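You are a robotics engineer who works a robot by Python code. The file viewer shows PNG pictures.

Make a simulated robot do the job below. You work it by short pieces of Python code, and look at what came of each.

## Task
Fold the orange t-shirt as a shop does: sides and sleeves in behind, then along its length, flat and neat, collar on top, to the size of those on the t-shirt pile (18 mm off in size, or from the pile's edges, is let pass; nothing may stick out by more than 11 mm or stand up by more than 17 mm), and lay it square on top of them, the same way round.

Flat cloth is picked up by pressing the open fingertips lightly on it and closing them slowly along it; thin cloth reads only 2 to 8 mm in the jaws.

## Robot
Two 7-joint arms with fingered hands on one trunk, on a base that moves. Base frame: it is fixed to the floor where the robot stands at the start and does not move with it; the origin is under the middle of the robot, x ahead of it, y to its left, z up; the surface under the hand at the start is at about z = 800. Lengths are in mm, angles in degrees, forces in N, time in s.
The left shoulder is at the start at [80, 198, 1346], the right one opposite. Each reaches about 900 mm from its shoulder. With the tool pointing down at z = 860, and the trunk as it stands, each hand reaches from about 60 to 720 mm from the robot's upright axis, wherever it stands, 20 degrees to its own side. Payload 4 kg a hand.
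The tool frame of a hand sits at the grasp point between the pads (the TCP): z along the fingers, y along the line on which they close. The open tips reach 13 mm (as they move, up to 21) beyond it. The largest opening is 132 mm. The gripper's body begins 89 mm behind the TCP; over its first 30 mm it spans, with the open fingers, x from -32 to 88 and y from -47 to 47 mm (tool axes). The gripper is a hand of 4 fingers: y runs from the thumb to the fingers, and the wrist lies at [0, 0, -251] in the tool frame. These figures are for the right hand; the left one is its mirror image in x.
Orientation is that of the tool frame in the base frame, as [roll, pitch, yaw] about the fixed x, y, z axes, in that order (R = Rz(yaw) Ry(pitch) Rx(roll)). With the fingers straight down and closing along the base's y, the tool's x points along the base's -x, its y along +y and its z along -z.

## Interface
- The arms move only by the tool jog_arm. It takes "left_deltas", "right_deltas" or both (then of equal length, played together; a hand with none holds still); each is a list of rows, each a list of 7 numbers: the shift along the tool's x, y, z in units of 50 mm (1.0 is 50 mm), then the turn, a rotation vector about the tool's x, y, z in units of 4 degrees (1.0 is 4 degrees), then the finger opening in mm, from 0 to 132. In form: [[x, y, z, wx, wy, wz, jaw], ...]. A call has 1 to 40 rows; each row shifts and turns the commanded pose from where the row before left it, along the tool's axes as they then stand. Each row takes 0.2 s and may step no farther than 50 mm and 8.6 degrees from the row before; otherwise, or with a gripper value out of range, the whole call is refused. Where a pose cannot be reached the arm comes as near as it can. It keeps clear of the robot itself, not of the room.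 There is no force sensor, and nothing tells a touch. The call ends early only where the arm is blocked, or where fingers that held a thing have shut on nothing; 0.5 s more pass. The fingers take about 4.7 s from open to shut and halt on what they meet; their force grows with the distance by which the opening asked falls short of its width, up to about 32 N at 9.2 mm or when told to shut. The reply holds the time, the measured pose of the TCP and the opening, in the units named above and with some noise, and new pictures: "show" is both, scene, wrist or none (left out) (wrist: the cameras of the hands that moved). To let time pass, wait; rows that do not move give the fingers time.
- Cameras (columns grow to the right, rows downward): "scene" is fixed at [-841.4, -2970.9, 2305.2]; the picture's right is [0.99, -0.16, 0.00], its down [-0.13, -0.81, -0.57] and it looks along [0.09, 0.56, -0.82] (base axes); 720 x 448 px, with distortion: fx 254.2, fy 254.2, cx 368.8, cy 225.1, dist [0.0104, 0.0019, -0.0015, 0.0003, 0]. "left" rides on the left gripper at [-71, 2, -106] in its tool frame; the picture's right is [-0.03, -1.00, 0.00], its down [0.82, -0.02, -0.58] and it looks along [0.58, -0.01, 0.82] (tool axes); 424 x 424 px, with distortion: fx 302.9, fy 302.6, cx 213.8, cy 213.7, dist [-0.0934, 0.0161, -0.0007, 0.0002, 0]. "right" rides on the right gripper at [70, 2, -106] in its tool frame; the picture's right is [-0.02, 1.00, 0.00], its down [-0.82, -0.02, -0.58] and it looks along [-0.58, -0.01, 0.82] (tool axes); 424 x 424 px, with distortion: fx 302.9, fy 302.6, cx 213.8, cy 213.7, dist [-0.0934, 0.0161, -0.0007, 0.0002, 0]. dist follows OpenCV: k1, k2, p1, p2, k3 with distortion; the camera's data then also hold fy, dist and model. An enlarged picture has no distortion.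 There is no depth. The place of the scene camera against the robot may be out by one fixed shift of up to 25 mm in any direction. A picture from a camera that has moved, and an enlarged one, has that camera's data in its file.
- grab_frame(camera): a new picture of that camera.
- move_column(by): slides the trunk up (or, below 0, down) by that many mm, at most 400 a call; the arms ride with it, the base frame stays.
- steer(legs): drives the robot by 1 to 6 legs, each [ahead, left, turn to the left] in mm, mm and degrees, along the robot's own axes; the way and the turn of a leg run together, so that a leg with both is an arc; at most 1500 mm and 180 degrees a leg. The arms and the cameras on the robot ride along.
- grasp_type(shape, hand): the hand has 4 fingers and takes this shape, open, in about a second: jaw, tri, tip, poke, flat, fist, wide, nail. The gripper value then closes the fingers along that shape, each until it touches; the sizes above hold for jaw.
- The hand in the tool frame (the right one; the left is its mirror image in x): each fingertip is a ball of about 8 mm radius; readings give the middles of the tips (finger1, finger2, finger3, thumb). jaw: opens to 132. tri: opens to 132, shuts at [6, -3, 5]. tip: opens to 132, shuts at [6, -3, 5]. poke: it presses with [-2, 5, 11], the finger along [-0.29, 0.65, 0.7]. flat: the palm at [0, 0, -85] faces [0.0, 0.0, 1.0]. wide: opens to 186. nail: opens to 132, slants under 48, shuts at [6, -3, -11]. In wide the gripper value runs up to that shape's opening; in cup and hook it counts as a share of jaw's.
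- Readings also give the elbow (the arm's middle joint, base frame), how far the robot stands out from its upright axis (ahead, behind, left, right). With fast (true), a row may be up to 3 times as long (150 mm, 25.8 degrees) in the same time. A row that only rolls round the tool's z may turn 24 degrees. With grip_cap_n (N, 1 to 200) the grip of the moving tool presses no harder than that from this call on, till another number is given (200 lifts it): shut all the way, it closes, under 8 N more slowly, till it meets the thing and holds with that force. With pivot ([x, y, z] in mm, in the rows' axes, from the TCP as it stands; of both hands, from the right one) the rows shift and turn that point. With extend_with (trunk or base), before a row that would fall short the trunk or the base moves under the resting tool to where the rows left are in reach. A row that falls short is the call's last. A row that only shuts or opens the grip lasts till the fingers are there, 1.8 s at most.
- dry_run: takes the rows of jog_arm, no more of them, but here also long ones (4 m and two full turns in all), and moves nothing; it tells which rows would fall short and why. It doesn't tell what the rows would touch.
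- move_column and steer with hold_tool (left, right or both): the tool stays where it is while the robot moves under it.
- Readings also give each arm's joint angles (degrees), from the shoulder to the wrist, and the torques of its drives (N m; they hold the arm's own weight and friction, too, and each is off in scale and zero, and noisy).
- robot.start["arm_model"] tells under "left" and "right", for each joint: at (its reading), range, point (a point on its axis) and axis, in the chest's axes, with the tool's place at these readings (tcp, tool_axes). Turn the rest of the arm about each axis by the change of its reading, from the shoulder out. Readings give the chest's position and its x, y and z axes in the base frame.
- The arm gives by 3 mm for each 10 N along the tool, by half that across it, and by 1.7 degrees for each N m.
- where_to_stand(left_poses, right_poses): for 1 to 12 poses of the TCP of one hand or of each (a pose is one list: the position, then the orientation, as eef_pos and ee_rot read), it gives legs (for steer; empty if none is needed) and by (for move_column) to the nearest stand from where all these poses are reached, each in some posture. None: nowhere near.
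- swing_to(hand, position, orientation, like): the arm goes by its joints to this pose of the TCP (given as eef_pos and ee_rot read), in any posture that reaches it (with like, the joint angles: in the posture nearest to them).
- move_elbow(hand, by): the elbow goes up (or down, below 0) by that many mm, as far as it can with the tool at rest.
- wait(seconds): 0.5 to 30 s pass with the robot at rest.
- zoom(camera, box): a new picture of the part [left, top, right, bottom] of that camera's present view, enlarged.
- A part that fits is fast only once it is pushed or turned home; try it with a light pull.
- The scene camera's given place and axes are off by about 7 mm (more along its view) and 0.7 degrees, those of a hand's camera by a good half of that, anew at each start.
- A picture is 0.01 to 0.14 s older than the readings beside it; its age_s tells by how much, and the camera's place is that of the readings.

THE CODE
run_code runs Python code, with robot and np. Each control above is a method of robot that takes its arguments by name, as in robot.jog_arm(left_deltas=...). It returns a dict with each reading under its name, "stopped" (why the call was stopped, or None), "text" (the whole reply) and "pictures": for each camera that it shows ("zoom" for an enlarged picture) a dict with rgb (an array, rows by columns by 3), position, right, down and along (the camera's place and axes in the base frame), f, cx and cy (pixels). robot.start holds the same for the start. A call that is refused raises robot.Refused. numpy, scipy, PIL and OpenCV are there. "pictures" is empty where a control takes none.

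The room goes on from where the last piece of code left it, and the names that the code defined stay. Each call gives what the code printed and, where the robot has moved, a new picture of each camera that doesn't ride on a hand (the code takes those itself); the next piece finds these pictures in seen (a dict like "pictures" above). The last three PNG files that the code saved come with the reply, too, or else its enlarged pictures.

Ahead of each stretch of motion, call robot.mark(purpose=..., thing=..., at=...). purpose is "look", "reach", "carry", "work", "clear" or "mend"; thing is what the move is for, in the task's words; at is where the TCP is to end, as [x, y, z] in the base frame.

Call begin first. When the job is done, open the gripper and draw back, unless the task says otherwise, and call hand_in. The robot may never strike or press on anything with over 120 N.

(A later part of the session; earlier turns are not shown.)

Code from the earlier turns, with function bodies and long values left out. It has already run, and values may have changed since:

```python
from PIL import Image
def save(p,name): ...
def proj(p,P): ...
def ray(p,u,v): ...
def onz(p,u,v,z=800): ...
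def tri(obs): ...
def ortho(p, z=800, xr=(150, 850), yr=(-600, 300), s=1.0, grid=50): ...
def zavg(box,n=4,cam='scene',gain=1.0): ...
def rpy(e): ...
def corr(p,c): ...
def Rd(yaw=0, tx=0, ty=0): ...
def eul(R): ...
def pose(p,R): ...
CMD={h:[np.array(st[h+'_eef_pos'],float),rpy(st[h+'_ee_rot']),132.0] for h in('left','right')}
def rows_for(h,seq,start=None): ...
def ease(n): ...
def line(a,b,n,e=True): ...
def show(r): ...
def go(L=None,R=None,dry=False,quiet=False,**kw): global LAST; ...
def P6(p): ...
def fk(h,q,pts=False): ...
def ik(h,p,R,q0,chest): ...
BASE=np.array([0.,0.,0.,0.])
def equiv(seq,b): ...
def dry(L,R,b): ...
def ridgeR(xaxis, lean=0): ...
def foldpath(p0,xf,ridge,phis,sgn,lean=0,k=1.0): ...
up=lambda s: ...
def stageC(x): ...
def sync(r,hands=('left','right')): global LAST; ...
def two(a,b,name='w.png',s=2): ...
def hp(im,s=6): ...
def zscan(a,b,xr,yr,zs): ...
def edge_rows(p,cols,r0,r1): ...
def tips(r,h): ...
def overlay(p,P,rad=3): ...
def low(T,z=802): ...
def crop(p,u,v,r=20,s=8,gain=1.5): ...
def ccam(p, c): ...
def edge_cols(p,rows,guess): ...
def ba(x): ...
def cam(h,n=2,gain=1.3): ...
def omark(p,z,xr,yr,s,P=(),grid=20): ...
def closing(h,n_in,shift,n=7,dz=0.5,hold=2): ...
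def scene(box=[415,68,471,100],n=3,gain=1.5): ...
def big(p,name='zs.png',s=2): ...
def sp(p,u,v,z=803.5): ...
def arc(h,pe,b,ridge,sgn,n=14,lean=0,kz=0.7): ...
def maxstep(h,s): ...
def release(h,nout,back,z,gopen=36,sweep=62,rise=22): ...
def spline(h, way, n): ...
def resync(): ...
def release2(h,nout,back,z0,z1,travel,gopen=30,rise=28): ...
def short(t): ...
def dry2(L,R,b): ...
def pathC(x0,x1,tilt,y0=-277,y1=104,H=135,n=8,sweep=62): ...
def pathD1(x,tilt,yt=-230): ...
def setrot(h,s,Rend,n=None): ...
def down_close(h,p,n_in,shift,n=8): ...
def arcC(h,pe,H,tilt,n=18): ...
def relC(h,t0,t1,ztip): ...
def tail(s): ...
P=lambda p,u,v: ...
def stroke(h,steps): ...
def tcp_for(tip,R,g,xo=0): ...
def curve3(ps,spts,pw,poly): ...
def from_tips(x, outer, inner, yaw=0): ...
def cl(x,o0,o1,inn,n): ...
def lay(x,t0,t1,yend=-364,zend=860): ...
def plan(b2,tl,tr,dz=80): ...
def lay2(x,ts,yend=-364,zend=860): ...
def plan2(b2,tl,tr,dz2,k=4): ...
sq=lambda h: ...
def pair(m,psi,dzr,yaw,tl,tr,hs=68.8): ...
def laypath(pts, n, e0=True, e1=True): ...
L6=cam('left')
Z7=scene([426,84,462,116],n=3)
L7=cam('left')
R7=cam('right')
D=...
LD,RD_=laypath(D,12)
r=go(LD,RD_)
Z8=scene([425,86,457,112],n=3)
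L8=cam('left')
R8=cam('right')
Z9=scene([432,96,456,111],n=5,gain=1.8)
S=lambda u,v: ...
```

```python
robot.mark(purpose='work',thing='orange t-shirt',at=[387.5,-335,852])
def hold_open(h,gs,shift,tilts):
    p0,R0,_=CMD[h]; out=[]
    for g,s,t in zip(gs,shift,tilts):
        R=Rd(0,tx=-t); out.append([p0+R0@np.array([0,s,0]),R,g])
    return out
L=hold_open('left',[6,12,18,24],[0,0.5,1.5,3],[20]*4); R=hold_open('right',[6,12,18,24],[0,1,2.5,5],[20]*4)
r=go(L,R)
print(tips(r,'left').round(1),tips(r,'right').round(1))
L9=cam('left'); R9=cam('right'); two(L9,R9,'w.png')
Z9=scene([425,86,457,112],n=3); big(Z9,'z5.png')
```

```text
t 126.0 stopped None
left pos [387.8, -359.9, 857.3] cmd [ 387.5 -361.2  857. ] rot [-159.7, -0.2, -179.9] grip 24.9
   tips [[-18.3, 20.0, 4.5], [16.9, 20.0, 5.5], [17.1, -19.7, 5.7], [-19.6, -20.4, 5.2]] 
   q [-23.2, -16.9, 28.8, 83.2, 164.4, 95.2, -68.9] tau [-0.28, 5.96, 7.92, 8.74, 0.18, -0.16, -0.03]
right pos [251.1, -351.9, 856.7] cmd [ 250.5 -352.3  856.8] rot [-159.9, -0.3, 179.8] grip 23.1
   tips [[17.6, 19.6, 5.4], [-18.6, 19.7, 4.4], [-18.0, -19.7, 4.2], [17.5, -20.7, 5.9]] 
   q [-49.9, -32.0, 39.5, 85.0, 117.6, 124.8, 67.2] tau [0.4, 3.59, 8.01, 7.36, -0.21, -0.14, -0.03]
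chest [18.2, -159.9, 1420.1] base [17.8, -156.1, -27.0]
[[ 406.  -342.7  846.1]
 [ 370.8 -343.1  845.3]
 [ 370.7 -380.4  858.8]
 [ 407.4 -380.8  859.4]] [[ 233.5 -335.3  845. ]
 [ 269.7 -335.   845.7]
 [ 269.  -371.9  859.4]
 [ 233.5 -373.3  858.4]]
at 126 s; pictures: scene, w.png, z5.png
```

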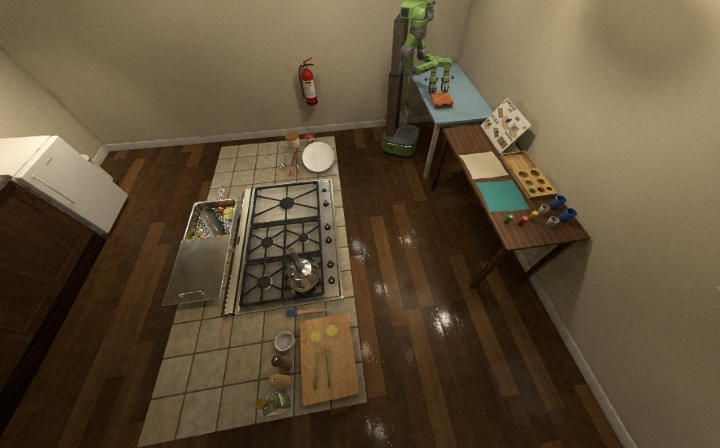

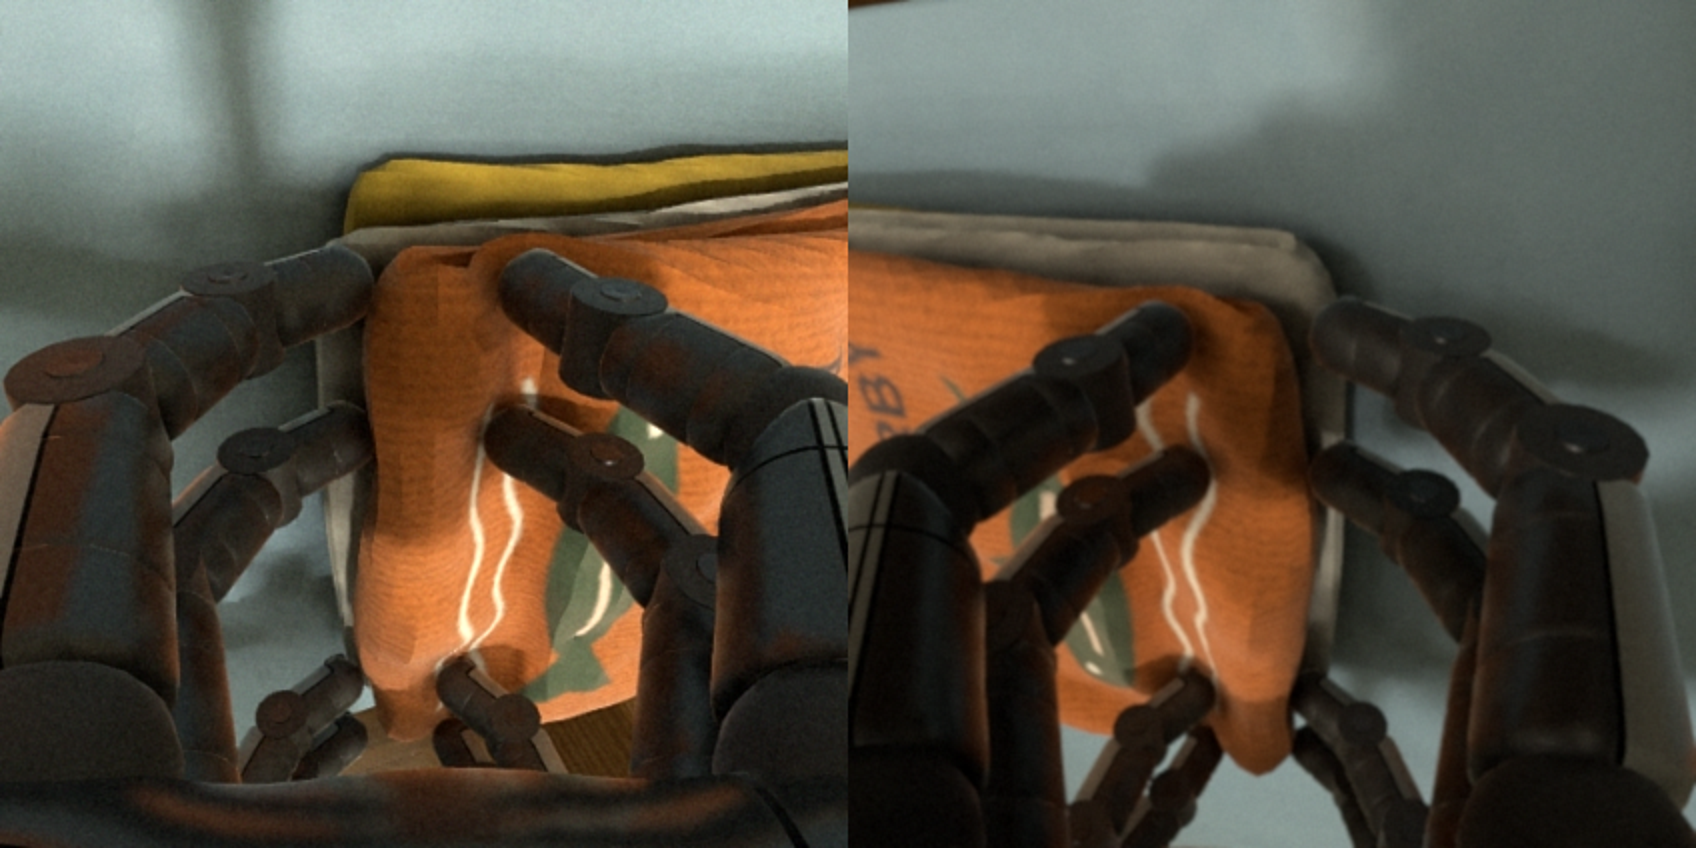

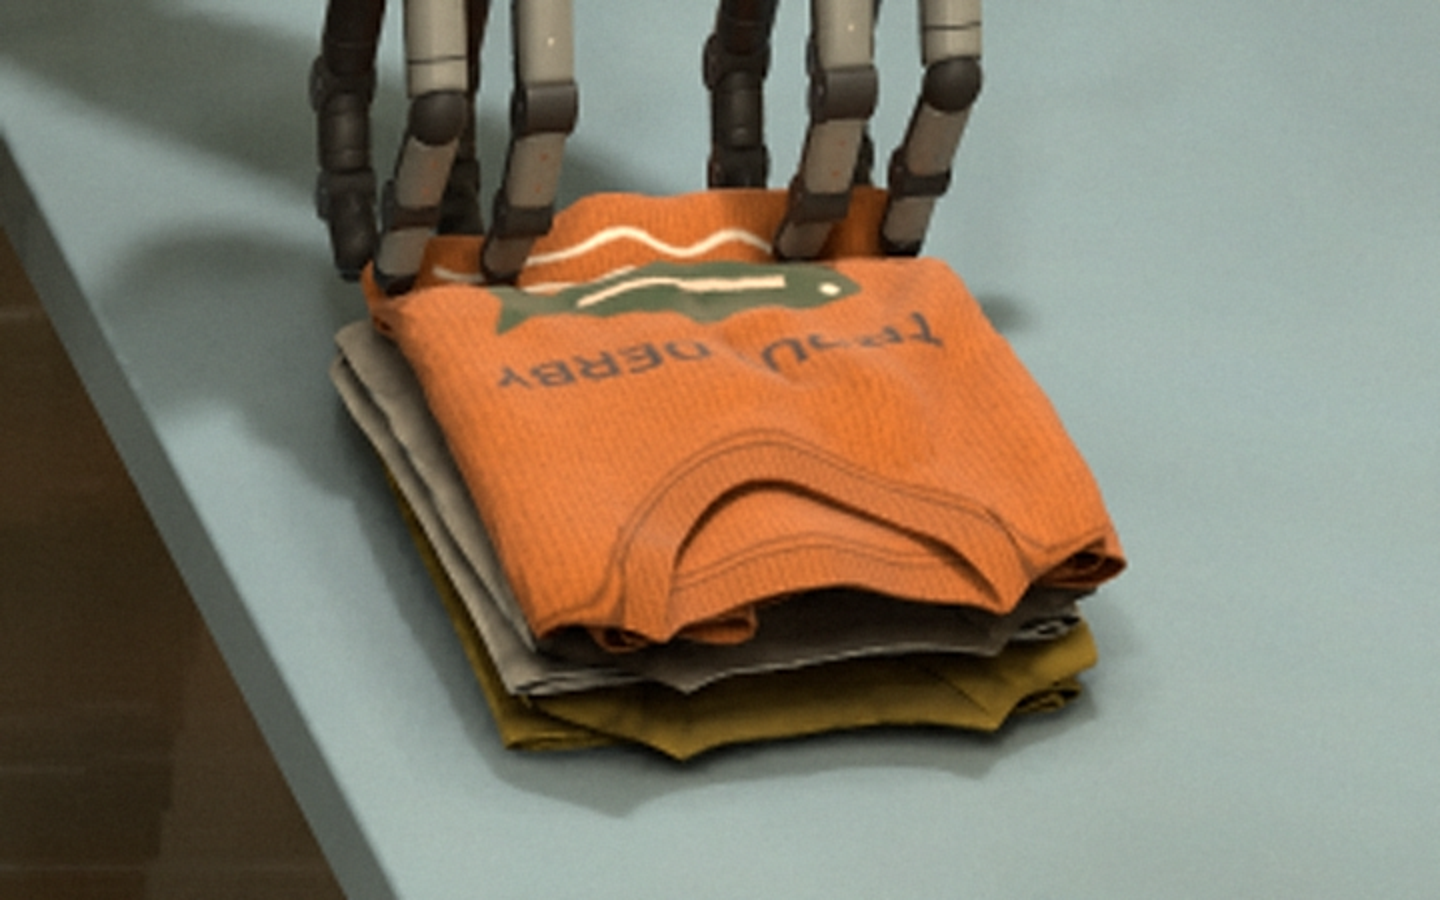

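```python
S=lambda u,v:(Z9,u/2,v/2)
for name,obs in [('Y',[S(515,381),P(R9,862,358)]),('fish tail tip',[S(500,335),P(R9,958,380)]),('fish tail LR',[P(R9,958,380),P(L9,608,680)]),('fish eye',[S(830,289),P(L9,655,430)]),('wave peak',[S(618,231),P(L9,463,635)]),('wave peak',[S(618,231),P(R9,1189,555)]),('wave peak2',[S(735,232),P(L9,474,512)])]:
    X,res=tri(obs); print(name,X.round(1),np.round(res,1))
Image.fromarray(np.vstack([np.hstack([ortho(p,z,(200,440),(-480,-310),2.5,20) for z in (850,860,870)]) for p in (L9,R9)])).save('o.png')
```

```text
Y [ 245.9 -461.7  867.1] [0.2 0.2]
fish tail tip [ 249.7 -430.8  865.1] [1.3 1.3]
fish tail LR [ 248.1 -430.8  866.2] [1.5 1.5]
fish eye [ 367.4 -418.1  865.1] [1.3 1.3]
wave peak [ 308.9 -369.4  865.9] [2.4 2.4]
wave peak [ 304.3 -375.1  861.4] [6.8 6.8]
wave peak2 [ 350.8 -370.9  861.6] [1.2 1.2]
at 126 s; pictures: o.png
```

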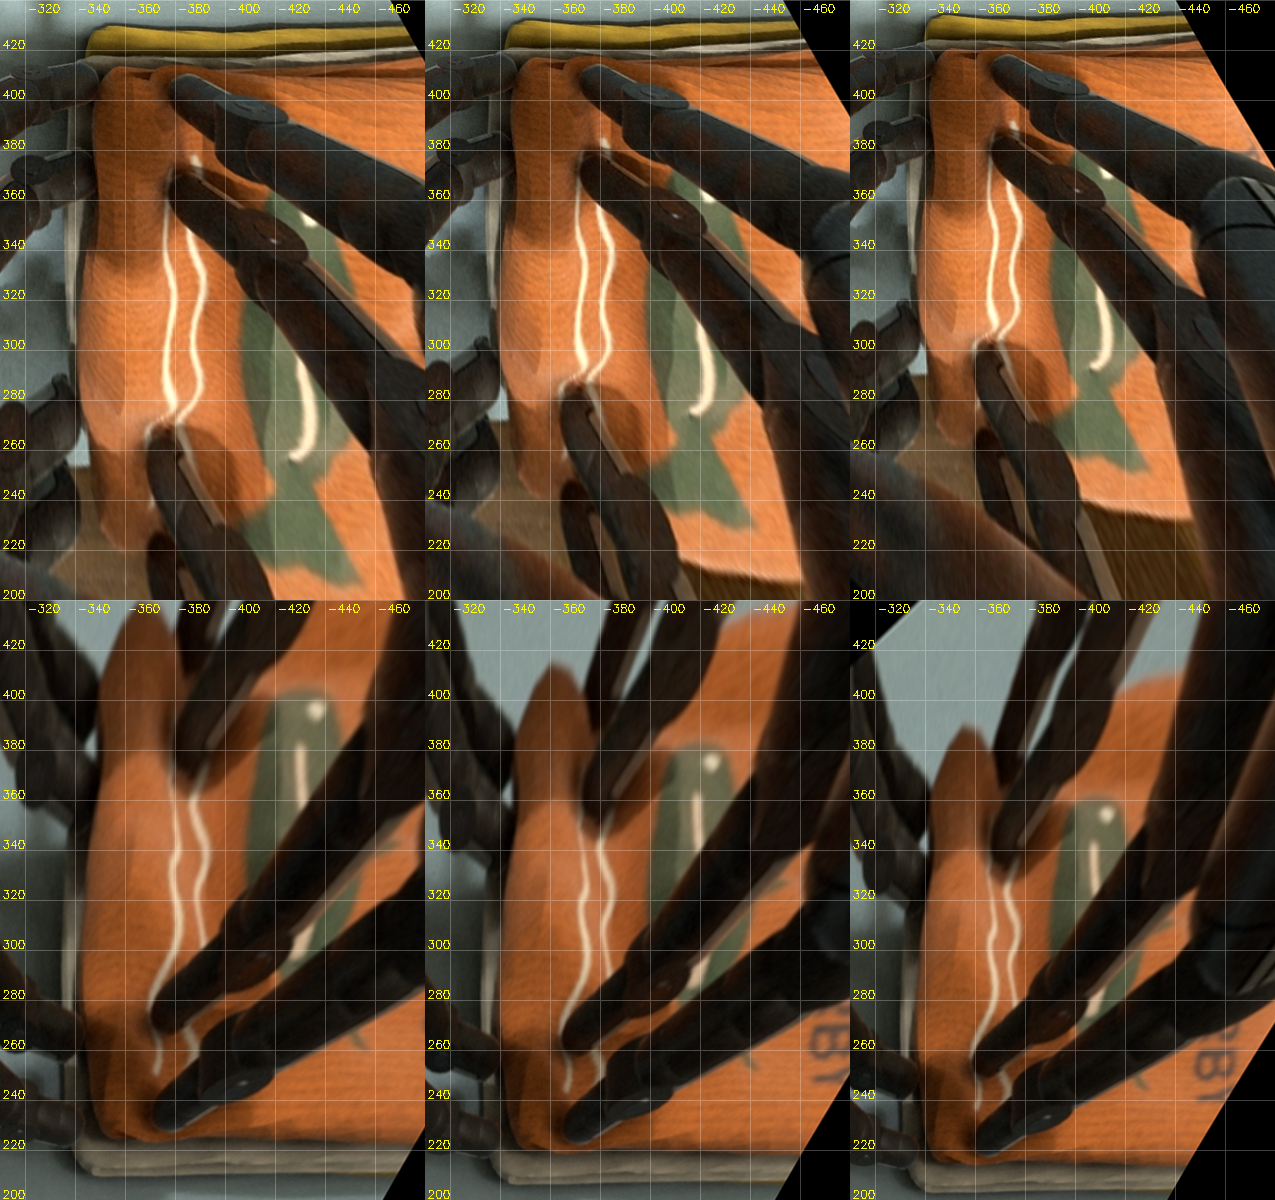

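```python
def release_seq(h,x):
    p0,R0,g0=CMD[h]
    tip=p0+R0@np.array([0,-(8+g0/2),5])
    s=[]
    for g,t,dy,dz in [(29.5,19,0.5,0),(35,18,1,0.5),(40.5,16.5,1.5,2),(46,14.5,2,6),(51.5,12,2,14),(57,9,1,26),(62.5,6,-3,40)]:
        R=Rd(0,tx=-t); s.append([tcp_for(tip+[0,dy,dz],R,g),R,g])
    p=s[-1][0]
    for f,t,z in [(0.08,3,912),(0.22,1,922),(0.42,0,928),(0.64,0,930),(0.84,0,930),(0.96,0,930),(1,0,930)]:
        s.append([np.array([p[0]+(x-p[0])*f,p[1]+(-462-p[1])*f,z]),Rd(0,tx=-t),min(132,s[-1][2]+5.6)])
    return s
L=release_seq('left',388); R=release_seq('right',251)
for a,b in zip(L,R): print(a[0].round(0),b[0].round(0),a[2])
print(dry2(L,R,BASE))
```

```text
[ 388. -358.  856.] [ 250. -349.  856.] 29.5
[ 388. -355.  856.] [ 250. -346.  856.] 35
[ 388. -352.  858.] [ 250. -343.  858.] 40.5
[ 388. -348.  862.] [ 250. -340.  862.] 46
[ 388. -346.  871.] [ 250. -337.  871.] 51.5
[ 388. -344.  884.] [ 250. -335.  884.] 57
[ 388. -345.  900.] [ 250. -336.  900.] 62.5
[ 388. -354.  912.] [ 251. -346.  912.] 68.1
[ 388. -371.  922.] [ 251. -364.  922.] 73.69999999999999
[ 388. -394.  928.] [ 251. -389.  928.] 79.29999999999998
[ 388. -420.  930.] [ 251. -417.  930.] 84.89999999999998
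[ 388. -443.  930.] [ 251. -442.  930.] 90.49999999999997
[ 388. -457.  930.] [ 251. -457.  930.] 96.09999999999997
[ 388. -462.  930.] [ 251. -462.  930.] 101.69999999999996
ok
at 126 s; pictures: scene
```

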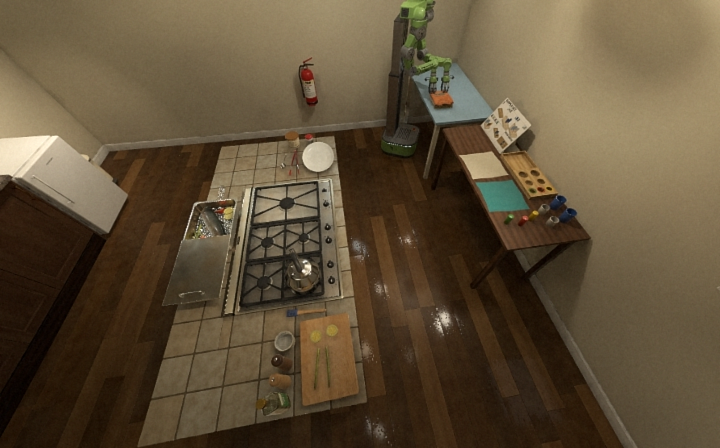

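```python
robot.mark(purpose='clear',thing='orange t-shirt',at=[388,-462,930])
r=go(L,R)
La=cam('left',3); Ra=cam('right',3); two(La,Ra,'w.png')
Za=scene([425,86,457,112],n=4); big(Za,'z5.png')
Image.fromarray(np.hstack([ortho(p,858,(190,450),(-630,-310),2.4,20) for p in (La,Ra)])).save('o.png')
```

```text
t 129.2 stopped None
left pos [388.0, -461.0, 930.0] cmd [ 388. -462.  930.] rot [179.8, -0.2, -179.9] grip 100.2
   tips [[-18.0, 57.1, 6.2], [18.0, 57.5, 5.9], [18.7, -57.9, 6.4], [-19.3, -59.0, 6.3]] 
   q [-37.5, 14.2, 28.5, 58.4, 135.3, 126.3, -70.0] tau [0.54, 13.54, 9.88, 7.5, 0.04, -0.17, 0.04]
right pos [251.9, -461.4, 930.2] cmd [ 251. -462.  930.] rot [-179.9, -0.3, 180.0] grip 100.2
   tips [[17.3, 57.8, 4.8], [-17.6, 58.9, 5.5], [-18.5, -59.5, 6.4], [17.6, -57.5, 6.1]] 
   q [-8.0, -40.3, 53.5, 91.8, 130.6, 133.2, 21.7] tau [0.19, 3.27, 8.68, 7.36, -0.07, -0.02, 0.01]
chest [18.3, -161.3, 1421.1] base [17.8, -156.1, -27.0]
at 129 s; pictures: scene, w.png, z5.png, o.png
```

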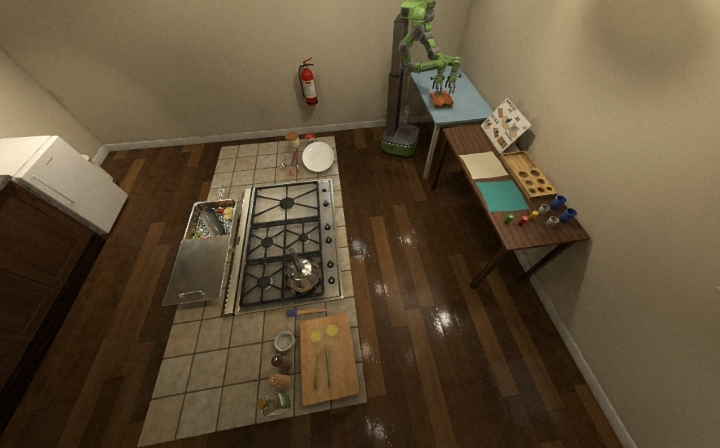

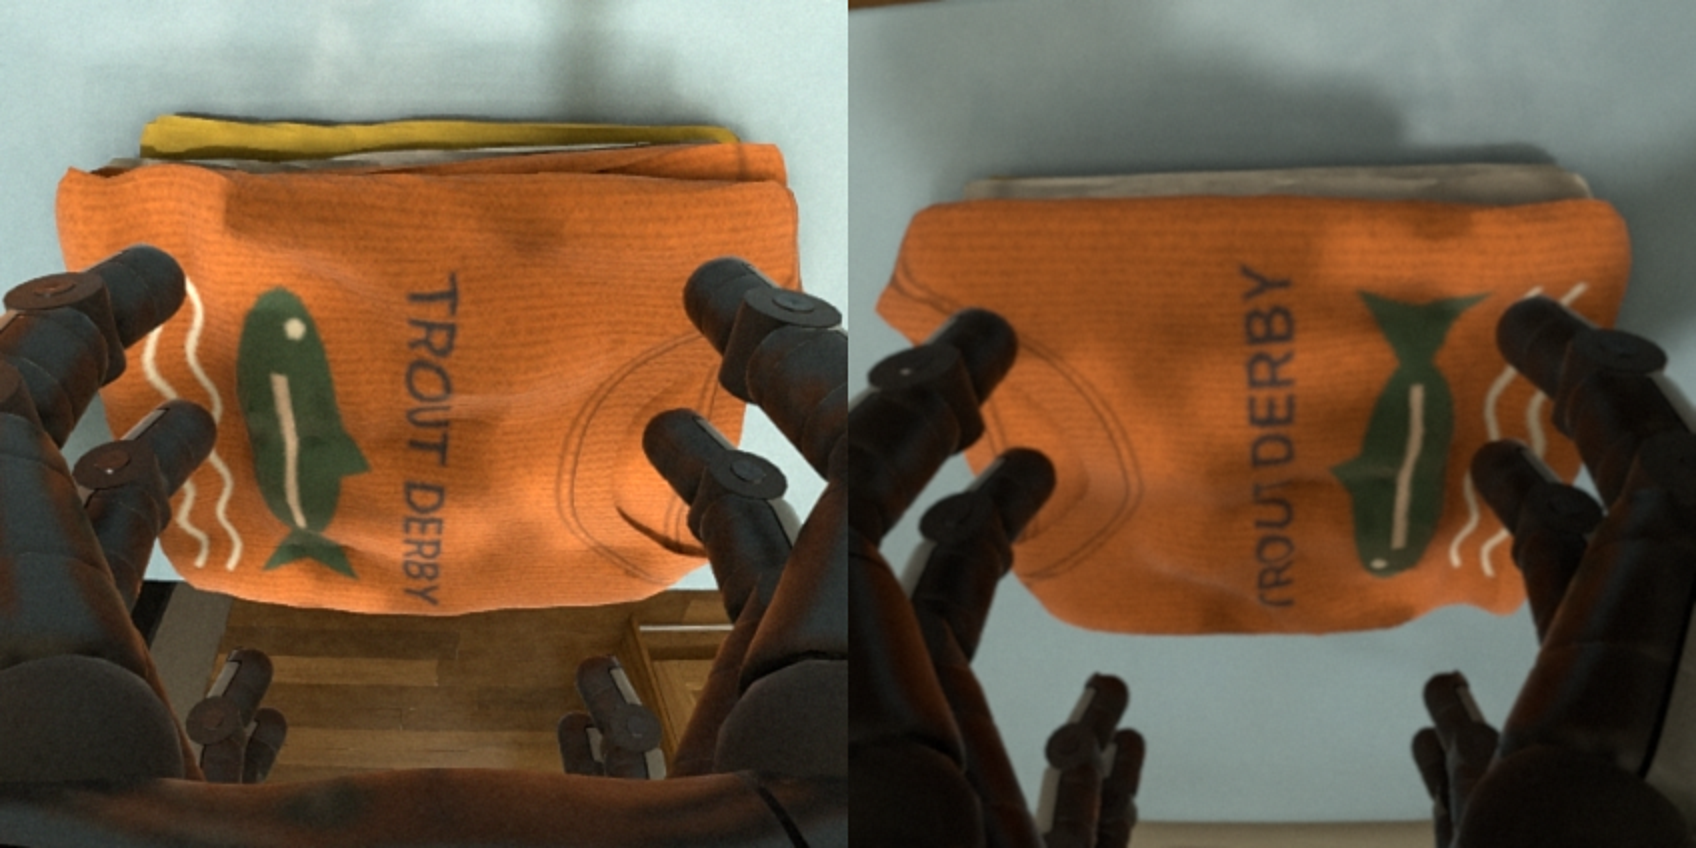

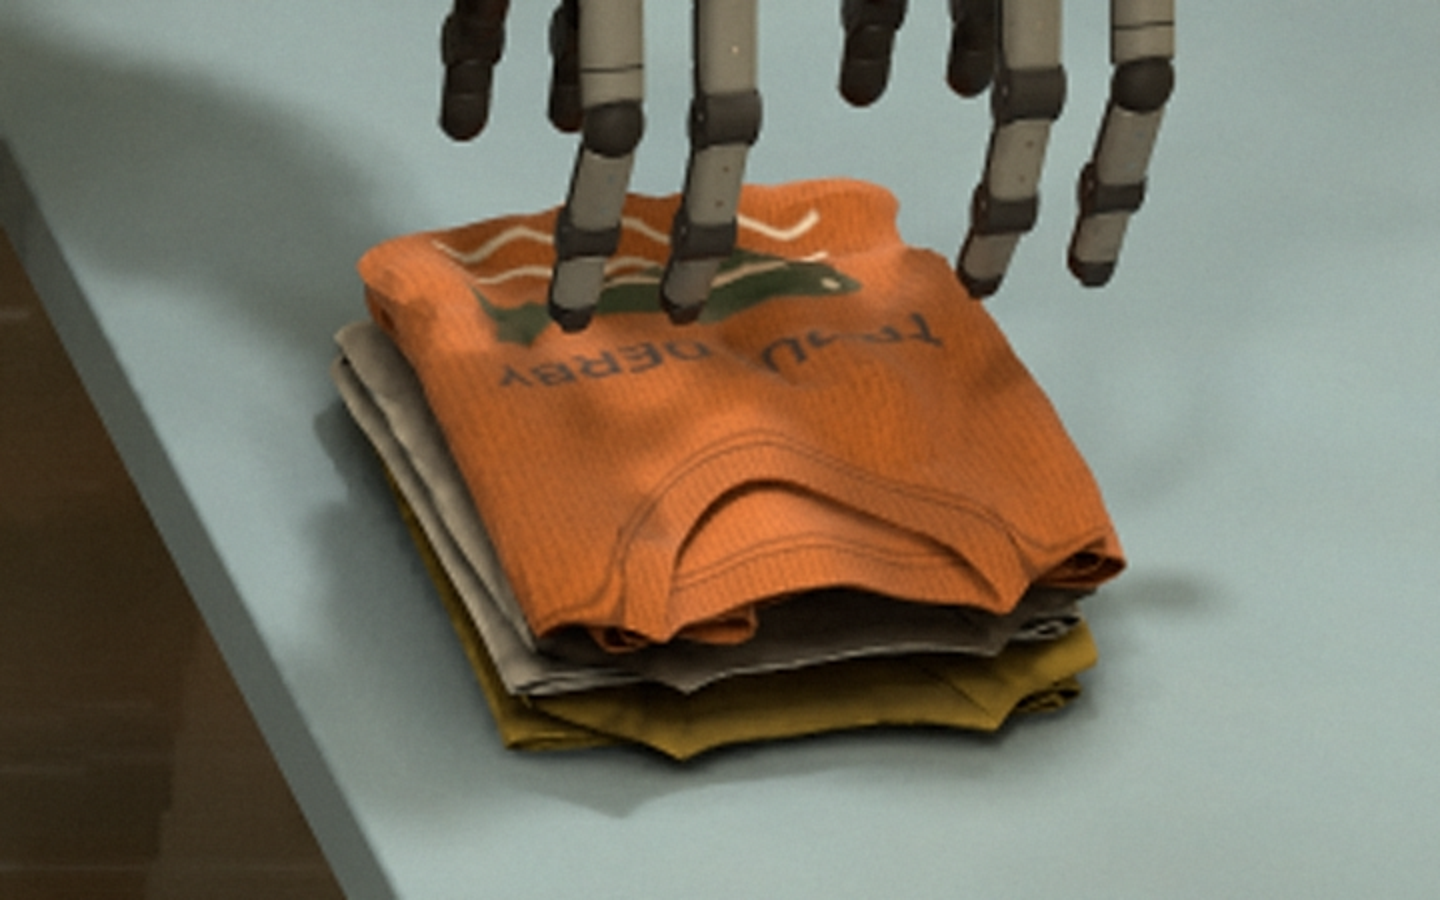

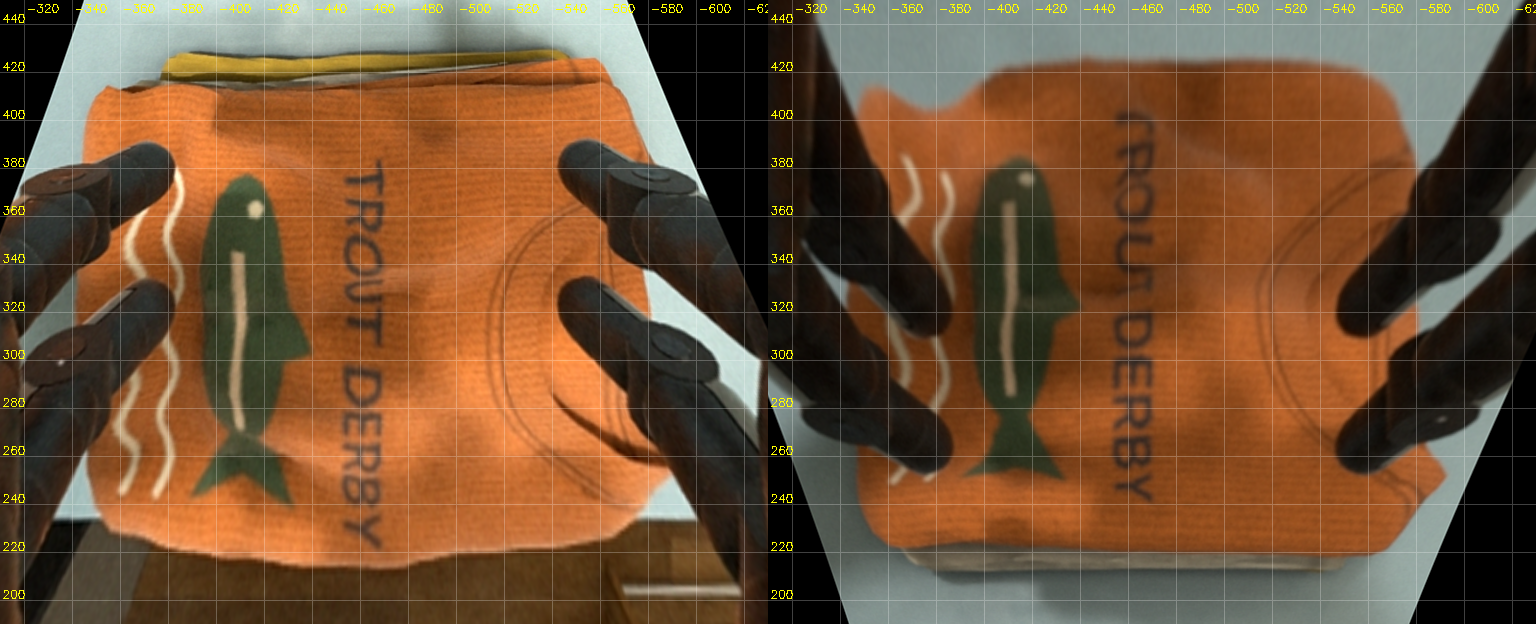

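```python
S=lambda u,v:(Za,u/2,v/2)
pts=[('fold far corner',[S(895,205),P(La,72,170),P(Ra,1510,610)]),('fold near corner',[S(364,265),P(Ra,1612,207)]),('near neck',[S(665,642),P(Ra,878,312)]),('near sh',[S(540,637),P(Ra,918,210)]),('far sh',[S(1110,533),P(La,785,183)]),('far hem',[S(1125,567),P(La,777,145)]),
('fish eye',[S(832,285),P(La,295,328),P(Ra,1379,564)]),('fin',[P(La,370,470),P(Ra,1331,470)]),('tail1',[P(La,358,577),P(Ra,1358,293)]),('tail2',[P(La,264,570),P(Ra,1490,294)]),('stripe a',[P(La,279,374),P(Ra,1399,548)]),('stripe b',[P(La,302,527),P(Ra,1417,386)]),
('wave1 near',[P(La,200,566),P(Ra,1585,285)]),('wave2 near',[P(La,231,569),P(Ra,1538,290)]),('wave1 far',[S(817,213),P(Ra,1490,575)]),('wave2 far',[S(822,256),P(Ra,1457,566)]),('Y',[P(La,421,598),P(Ra,1270,280),S(515,381)]),('T',[P(La,432,297),P(Ra,1276,597)]),('collar apex',[P(La,558,480),P(Ra,1141,480),S(765,430)])]
for name,obs in pts:
    X,res=tri(obs); print(name,X.round(1),np.round(res,1))
zs=np.arange(845,890,1.)
for x in range(400,230,-20):
    print(x,[ '%d(%.1f)'%zscan(La,Ra,(x-18,x+18),(y-18,y+18),zs) for y in range(-360,-580,-25)])
```

```text
fold far corner [ 413.8 -352.5  855.5] [1.6 1.5 1.9]
fold near corner [ 227.4 -355.5  852.2] [1.4 1.4]
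near neck [ 256.6 -596.5  852.4] [1.3 1.3]
near sh [ 224.3 -574.1  844.8] [0.6 0.6]
far sh [ 415.7 -565.4  857.5] [0.6 0.6]
far hem [ 424.1 -565.9  845.6] [0.4 0.4]
fish eye [ 367.7 -418.9  866.4] [0.9 0.6 0.5]
fin [ 312.9 -440.9  870.3] [0.2 0.2]
tail1 [ 248.3 -433.7  865.2] [0.2 0.2]
tail2 [ 249.8 -392.8  863.8] [0.2 0.2]
stripe a [ 352.8 -412.7  870.9] [0.1 0.1]
stripe b [ 280.3 -412.9  867.4] [0.1 0.1]
wave1 near [ 247.8 -362.7  861.4] [0.4 0.4]
wave2 near [ 248.8 -377.7  863.1] [0.1 0.1]
wave1 far [ 380.4 -368.6  863. ] [0.5 0.5]
wave2 far [ 380.2 -381.9  856.2] [0.4 0.4]
Y [ 243.2 -461.4  869.3] [2.1 1.6 3. ]
T [ 380.8 -461.6  871.5] [0.2 0.2]
collar apex [ 313.9 -509.3  872.3] [1.8 0.9 1.9]
400 ['885(0.4)', '855(0.1)', '865(0.5)', '868(0.4)', '869(0.2)', '869(0.3)', '880(0.4)', '849(0.1)', '856(0.4)']
380 ['862(0.1)', '857(0.6)', '865(0.7)', '866(0.4)', '873(0.5)', '859(0.3)', '848(0.2)', '873(0.2)', '857(0.2)']
360 ['860(0.3)', '855(0.7)', '866(0.6)', '867(0.7)', '872(0.5)', '855(0.4)', '860(0.2)', '859(0.2)', '853(0.2)']
340 ['869(0.3)', '858(0.7)', '871(0.8)', '871(0.8)', '878(0.5)', '858(0.5)', '861(0.4)', '882(0.1)', '889(0.1)']
320 ['863(0.1)', '859(0.3)', '845(0.9)', '868(0.7)', '853(0.5)', '855(0.6)', '863(0.5)', '862(0.1)', '861(0.3)']
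300 ['859(0.3)', '858(0.7)', '869(0.8)', '868(0.8)', '872(0.7)', '874(0.5)', '869(0.7)', '861(0.7)', '862(0.3)']
280 ['858(0.3)', '855(0.5)', '867(0.6)', '864(0.7)', '851(0.5)', '868(0.5)', '867(0.6)', '865(0.3)', '850(0.1)']
260 ['859(0.2)', '872(0.2)', '860(0.6)', '863(0.6)', '868(0.5)', '867(0.5)', '864(0.4)', '864(0.3)', '848(0.2)']
240 ['859(0.5)', '860(0.4)', '861(0.4)', '865(0.6)', '868(0.3)', '887(0.4)', '884(0.2)', '880(0.2)', '848(0.2)']
at 129 s; pictures: none, as the robot has not moved
```

```python
def pat_seq(h,x,y,g,zlow=858,zup=900):
    R=Rd(0)
    s=spline(h,[(0.55,np.array([x,y,892.]),R,g),(0.8,np.array([x,y,872.]),R,g),(1,np.array([x,y,zlow]),R,g)],9)
    return s
for xl,xr in [(363,261),(366,259),(370,258),(375,255)]:
    L=pat_seq('left',xl,-452,68); R=pat_seq('right',xr,-452,68)
    print(xl,xr,dry2(L,R,BASE))
```

```text
363 261 ok
366 259 ok
370 258 ok
375 255 ok
at 129 s; pictures: scene
```

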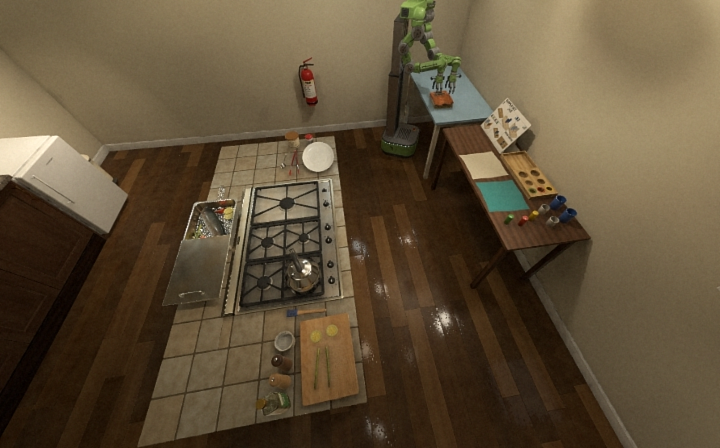

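```python
def pat(h,x,y,g,zlow=858,zup=930,n=8):
    R=Rd(0); p0,_,g0=CMD[h]; s=[]
    for i in range(1,n+1):
        f=i/n; e=3*f*f-2*f**3
        s.append([np.array([p0[0]+(x-p0[0])*e,p0[1]+(y-p0[1])*e,p0[2]+(893-p0[2])*f**1.6]),R,g0+(g-g0)*min(1,i/(n-0.5))])
    for z in (880,868,zlow+2,zlow,zlow,zlow+8,885,908,924,zup): s.append([np.array([x,y,z],float),R,g])
    return s
L=pat('left',368,-457,60); R=pat('right',270,-457,60)
d=dry2(L,R,BASE); print(d)
if d=='ok':
    robot.mark(purpose='work',thing='orange t-shirt',at=[368,-457,858])
    r=go(L[:13],R[:13]); print(tips(r,'left').round(1),tips(r,'right').round(1))
    Zp=scene([425,86,457,112],n=2); big(Zp,'zp.png')
    r=go(L[13:],R[13:])
    Lb=cam('left',3); Rb=cam('right',3); two(Lb,Rb,'w.png')
    Zb=scene([425,86,457,112],n=4); big(Zb,'z5.png')
```

```text
r[10] the arm would meet the other arm 3.0/0.0
at 129 s; pictures: scene
```

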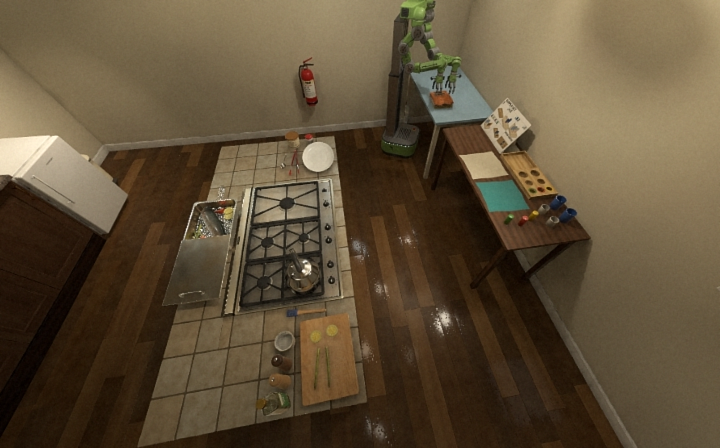

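```python
L=pat('left',371,-457,60); R=pat('right',263,-457,60)
d=dry2(L,R,BASE); print(d)
if d=='ok':
    robot.mark(purpose='work',thing='orange t-shirt',at=[371,-457,858])
    r=go(L[:12],R[:12]); print(tips(r,'left').round(1),tips(r,'right').round(1))
    Zp=scene([425,86,457,112],n=2); big(Zp,'zp.png')
    r=go(L[13:],R[13:])
    Lb=cam('left',3); Rb=cam('right',3); two(Lb,Rb,'w.png')
    Zb=scene([425,86,457,112],n=4); big(Zb,'z5.png')
```

```text
ok
t 132.1 stopped None
left pos [371.2, -456.3, 859.2] cmd [ 371. -457.  858.] rot [179.8, -0.2, -179.9] grip 59.4
   tips [[-18.1, 37.3, 4.1], [17.6, 38.0, 6.3], [18.7, -37.9, 5.4], [-19.8, -38.3, 5.0]] 
   q [-39.0, 15.7, 19.2, 56.0, 144.1, 110.9, -59.8] tau [0.24, 11.16, 8.67, 6.83, -0.07, -0.14, 0.04]
right pos [264.1, -456.6, 858.7] cmd [ 263. -457.  858.] rot [-179.8, 0.1, -179.9] grip 59.7
   tips [[17.3, 37.8, 5.6], [-17.9, 37.3, 5.5], [-18.4, -38.4, 4.5], [18.9, -37.7, 4.7]] 
   q [-9.7, -32.2, 40.4, 87.1, 140.5, 117.0, 33.4] tau [0.14, 2.3, 7.52, 6.32, 0.04, 0.05, 0.01]
chest [17.9, -160.9, 1421.1] base [17.8, -156.1, -27.0]
[[ 389.2 -419.   855.2]
 [ 353.5 -418.3  853.1]
 [ 352.5 -494.2  853.7]
 [ 391.  -494.5  854. ]] [[ 246.7 -418.9  852.9]
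 [ 281.9 -419.3  853.1]
 [ 282.6 -495.   854.4]
 [ 245.3 -494.3  854.1]]
t 135.2 stopped None
left pos [372.1, -456.3, 930.4] cmd [ 371. -457.  930.] rot [-180.0, -0.1, -179.9] grip 60.6
   tips [[-17.3, 37.7, 5.6], [18.2, 38.2, 5.1], [18.7, -37.9, 5.4], [-18.8, -38.6, 4.9]] 
   q [-39.0, 11.0, 30.1, 61.1, 134.5, 127.8, -69.4] tau [-0.23, 12.03, 9.64, 8.86, -0.15, 0.01, 0.02]
right pos [264.1, -456.8, 930.2] cmd [ 263. -457.  930.] rot [-179.9, 0.0, 180.0] grip 60.6
   tips [[17.3, 37.8, 5.6], [-17.9, 37.3, 5.5], [-17.9, -39.0, 6.1], [18.9, -37.7, 4.7]] 
   q [-9.7, -37.8, 52.2, 91.3, 130.4, 133.6, 23.1] tau [0.13, 4.03, 9.57, 6.86, -0.09, 0.13, -0.09]
chest [18.4, -161.3, 1421.1] base [17.8, -156.1, -27.0]
at 135 s; pictures: scene, zp.png, w.png, z5.png
```

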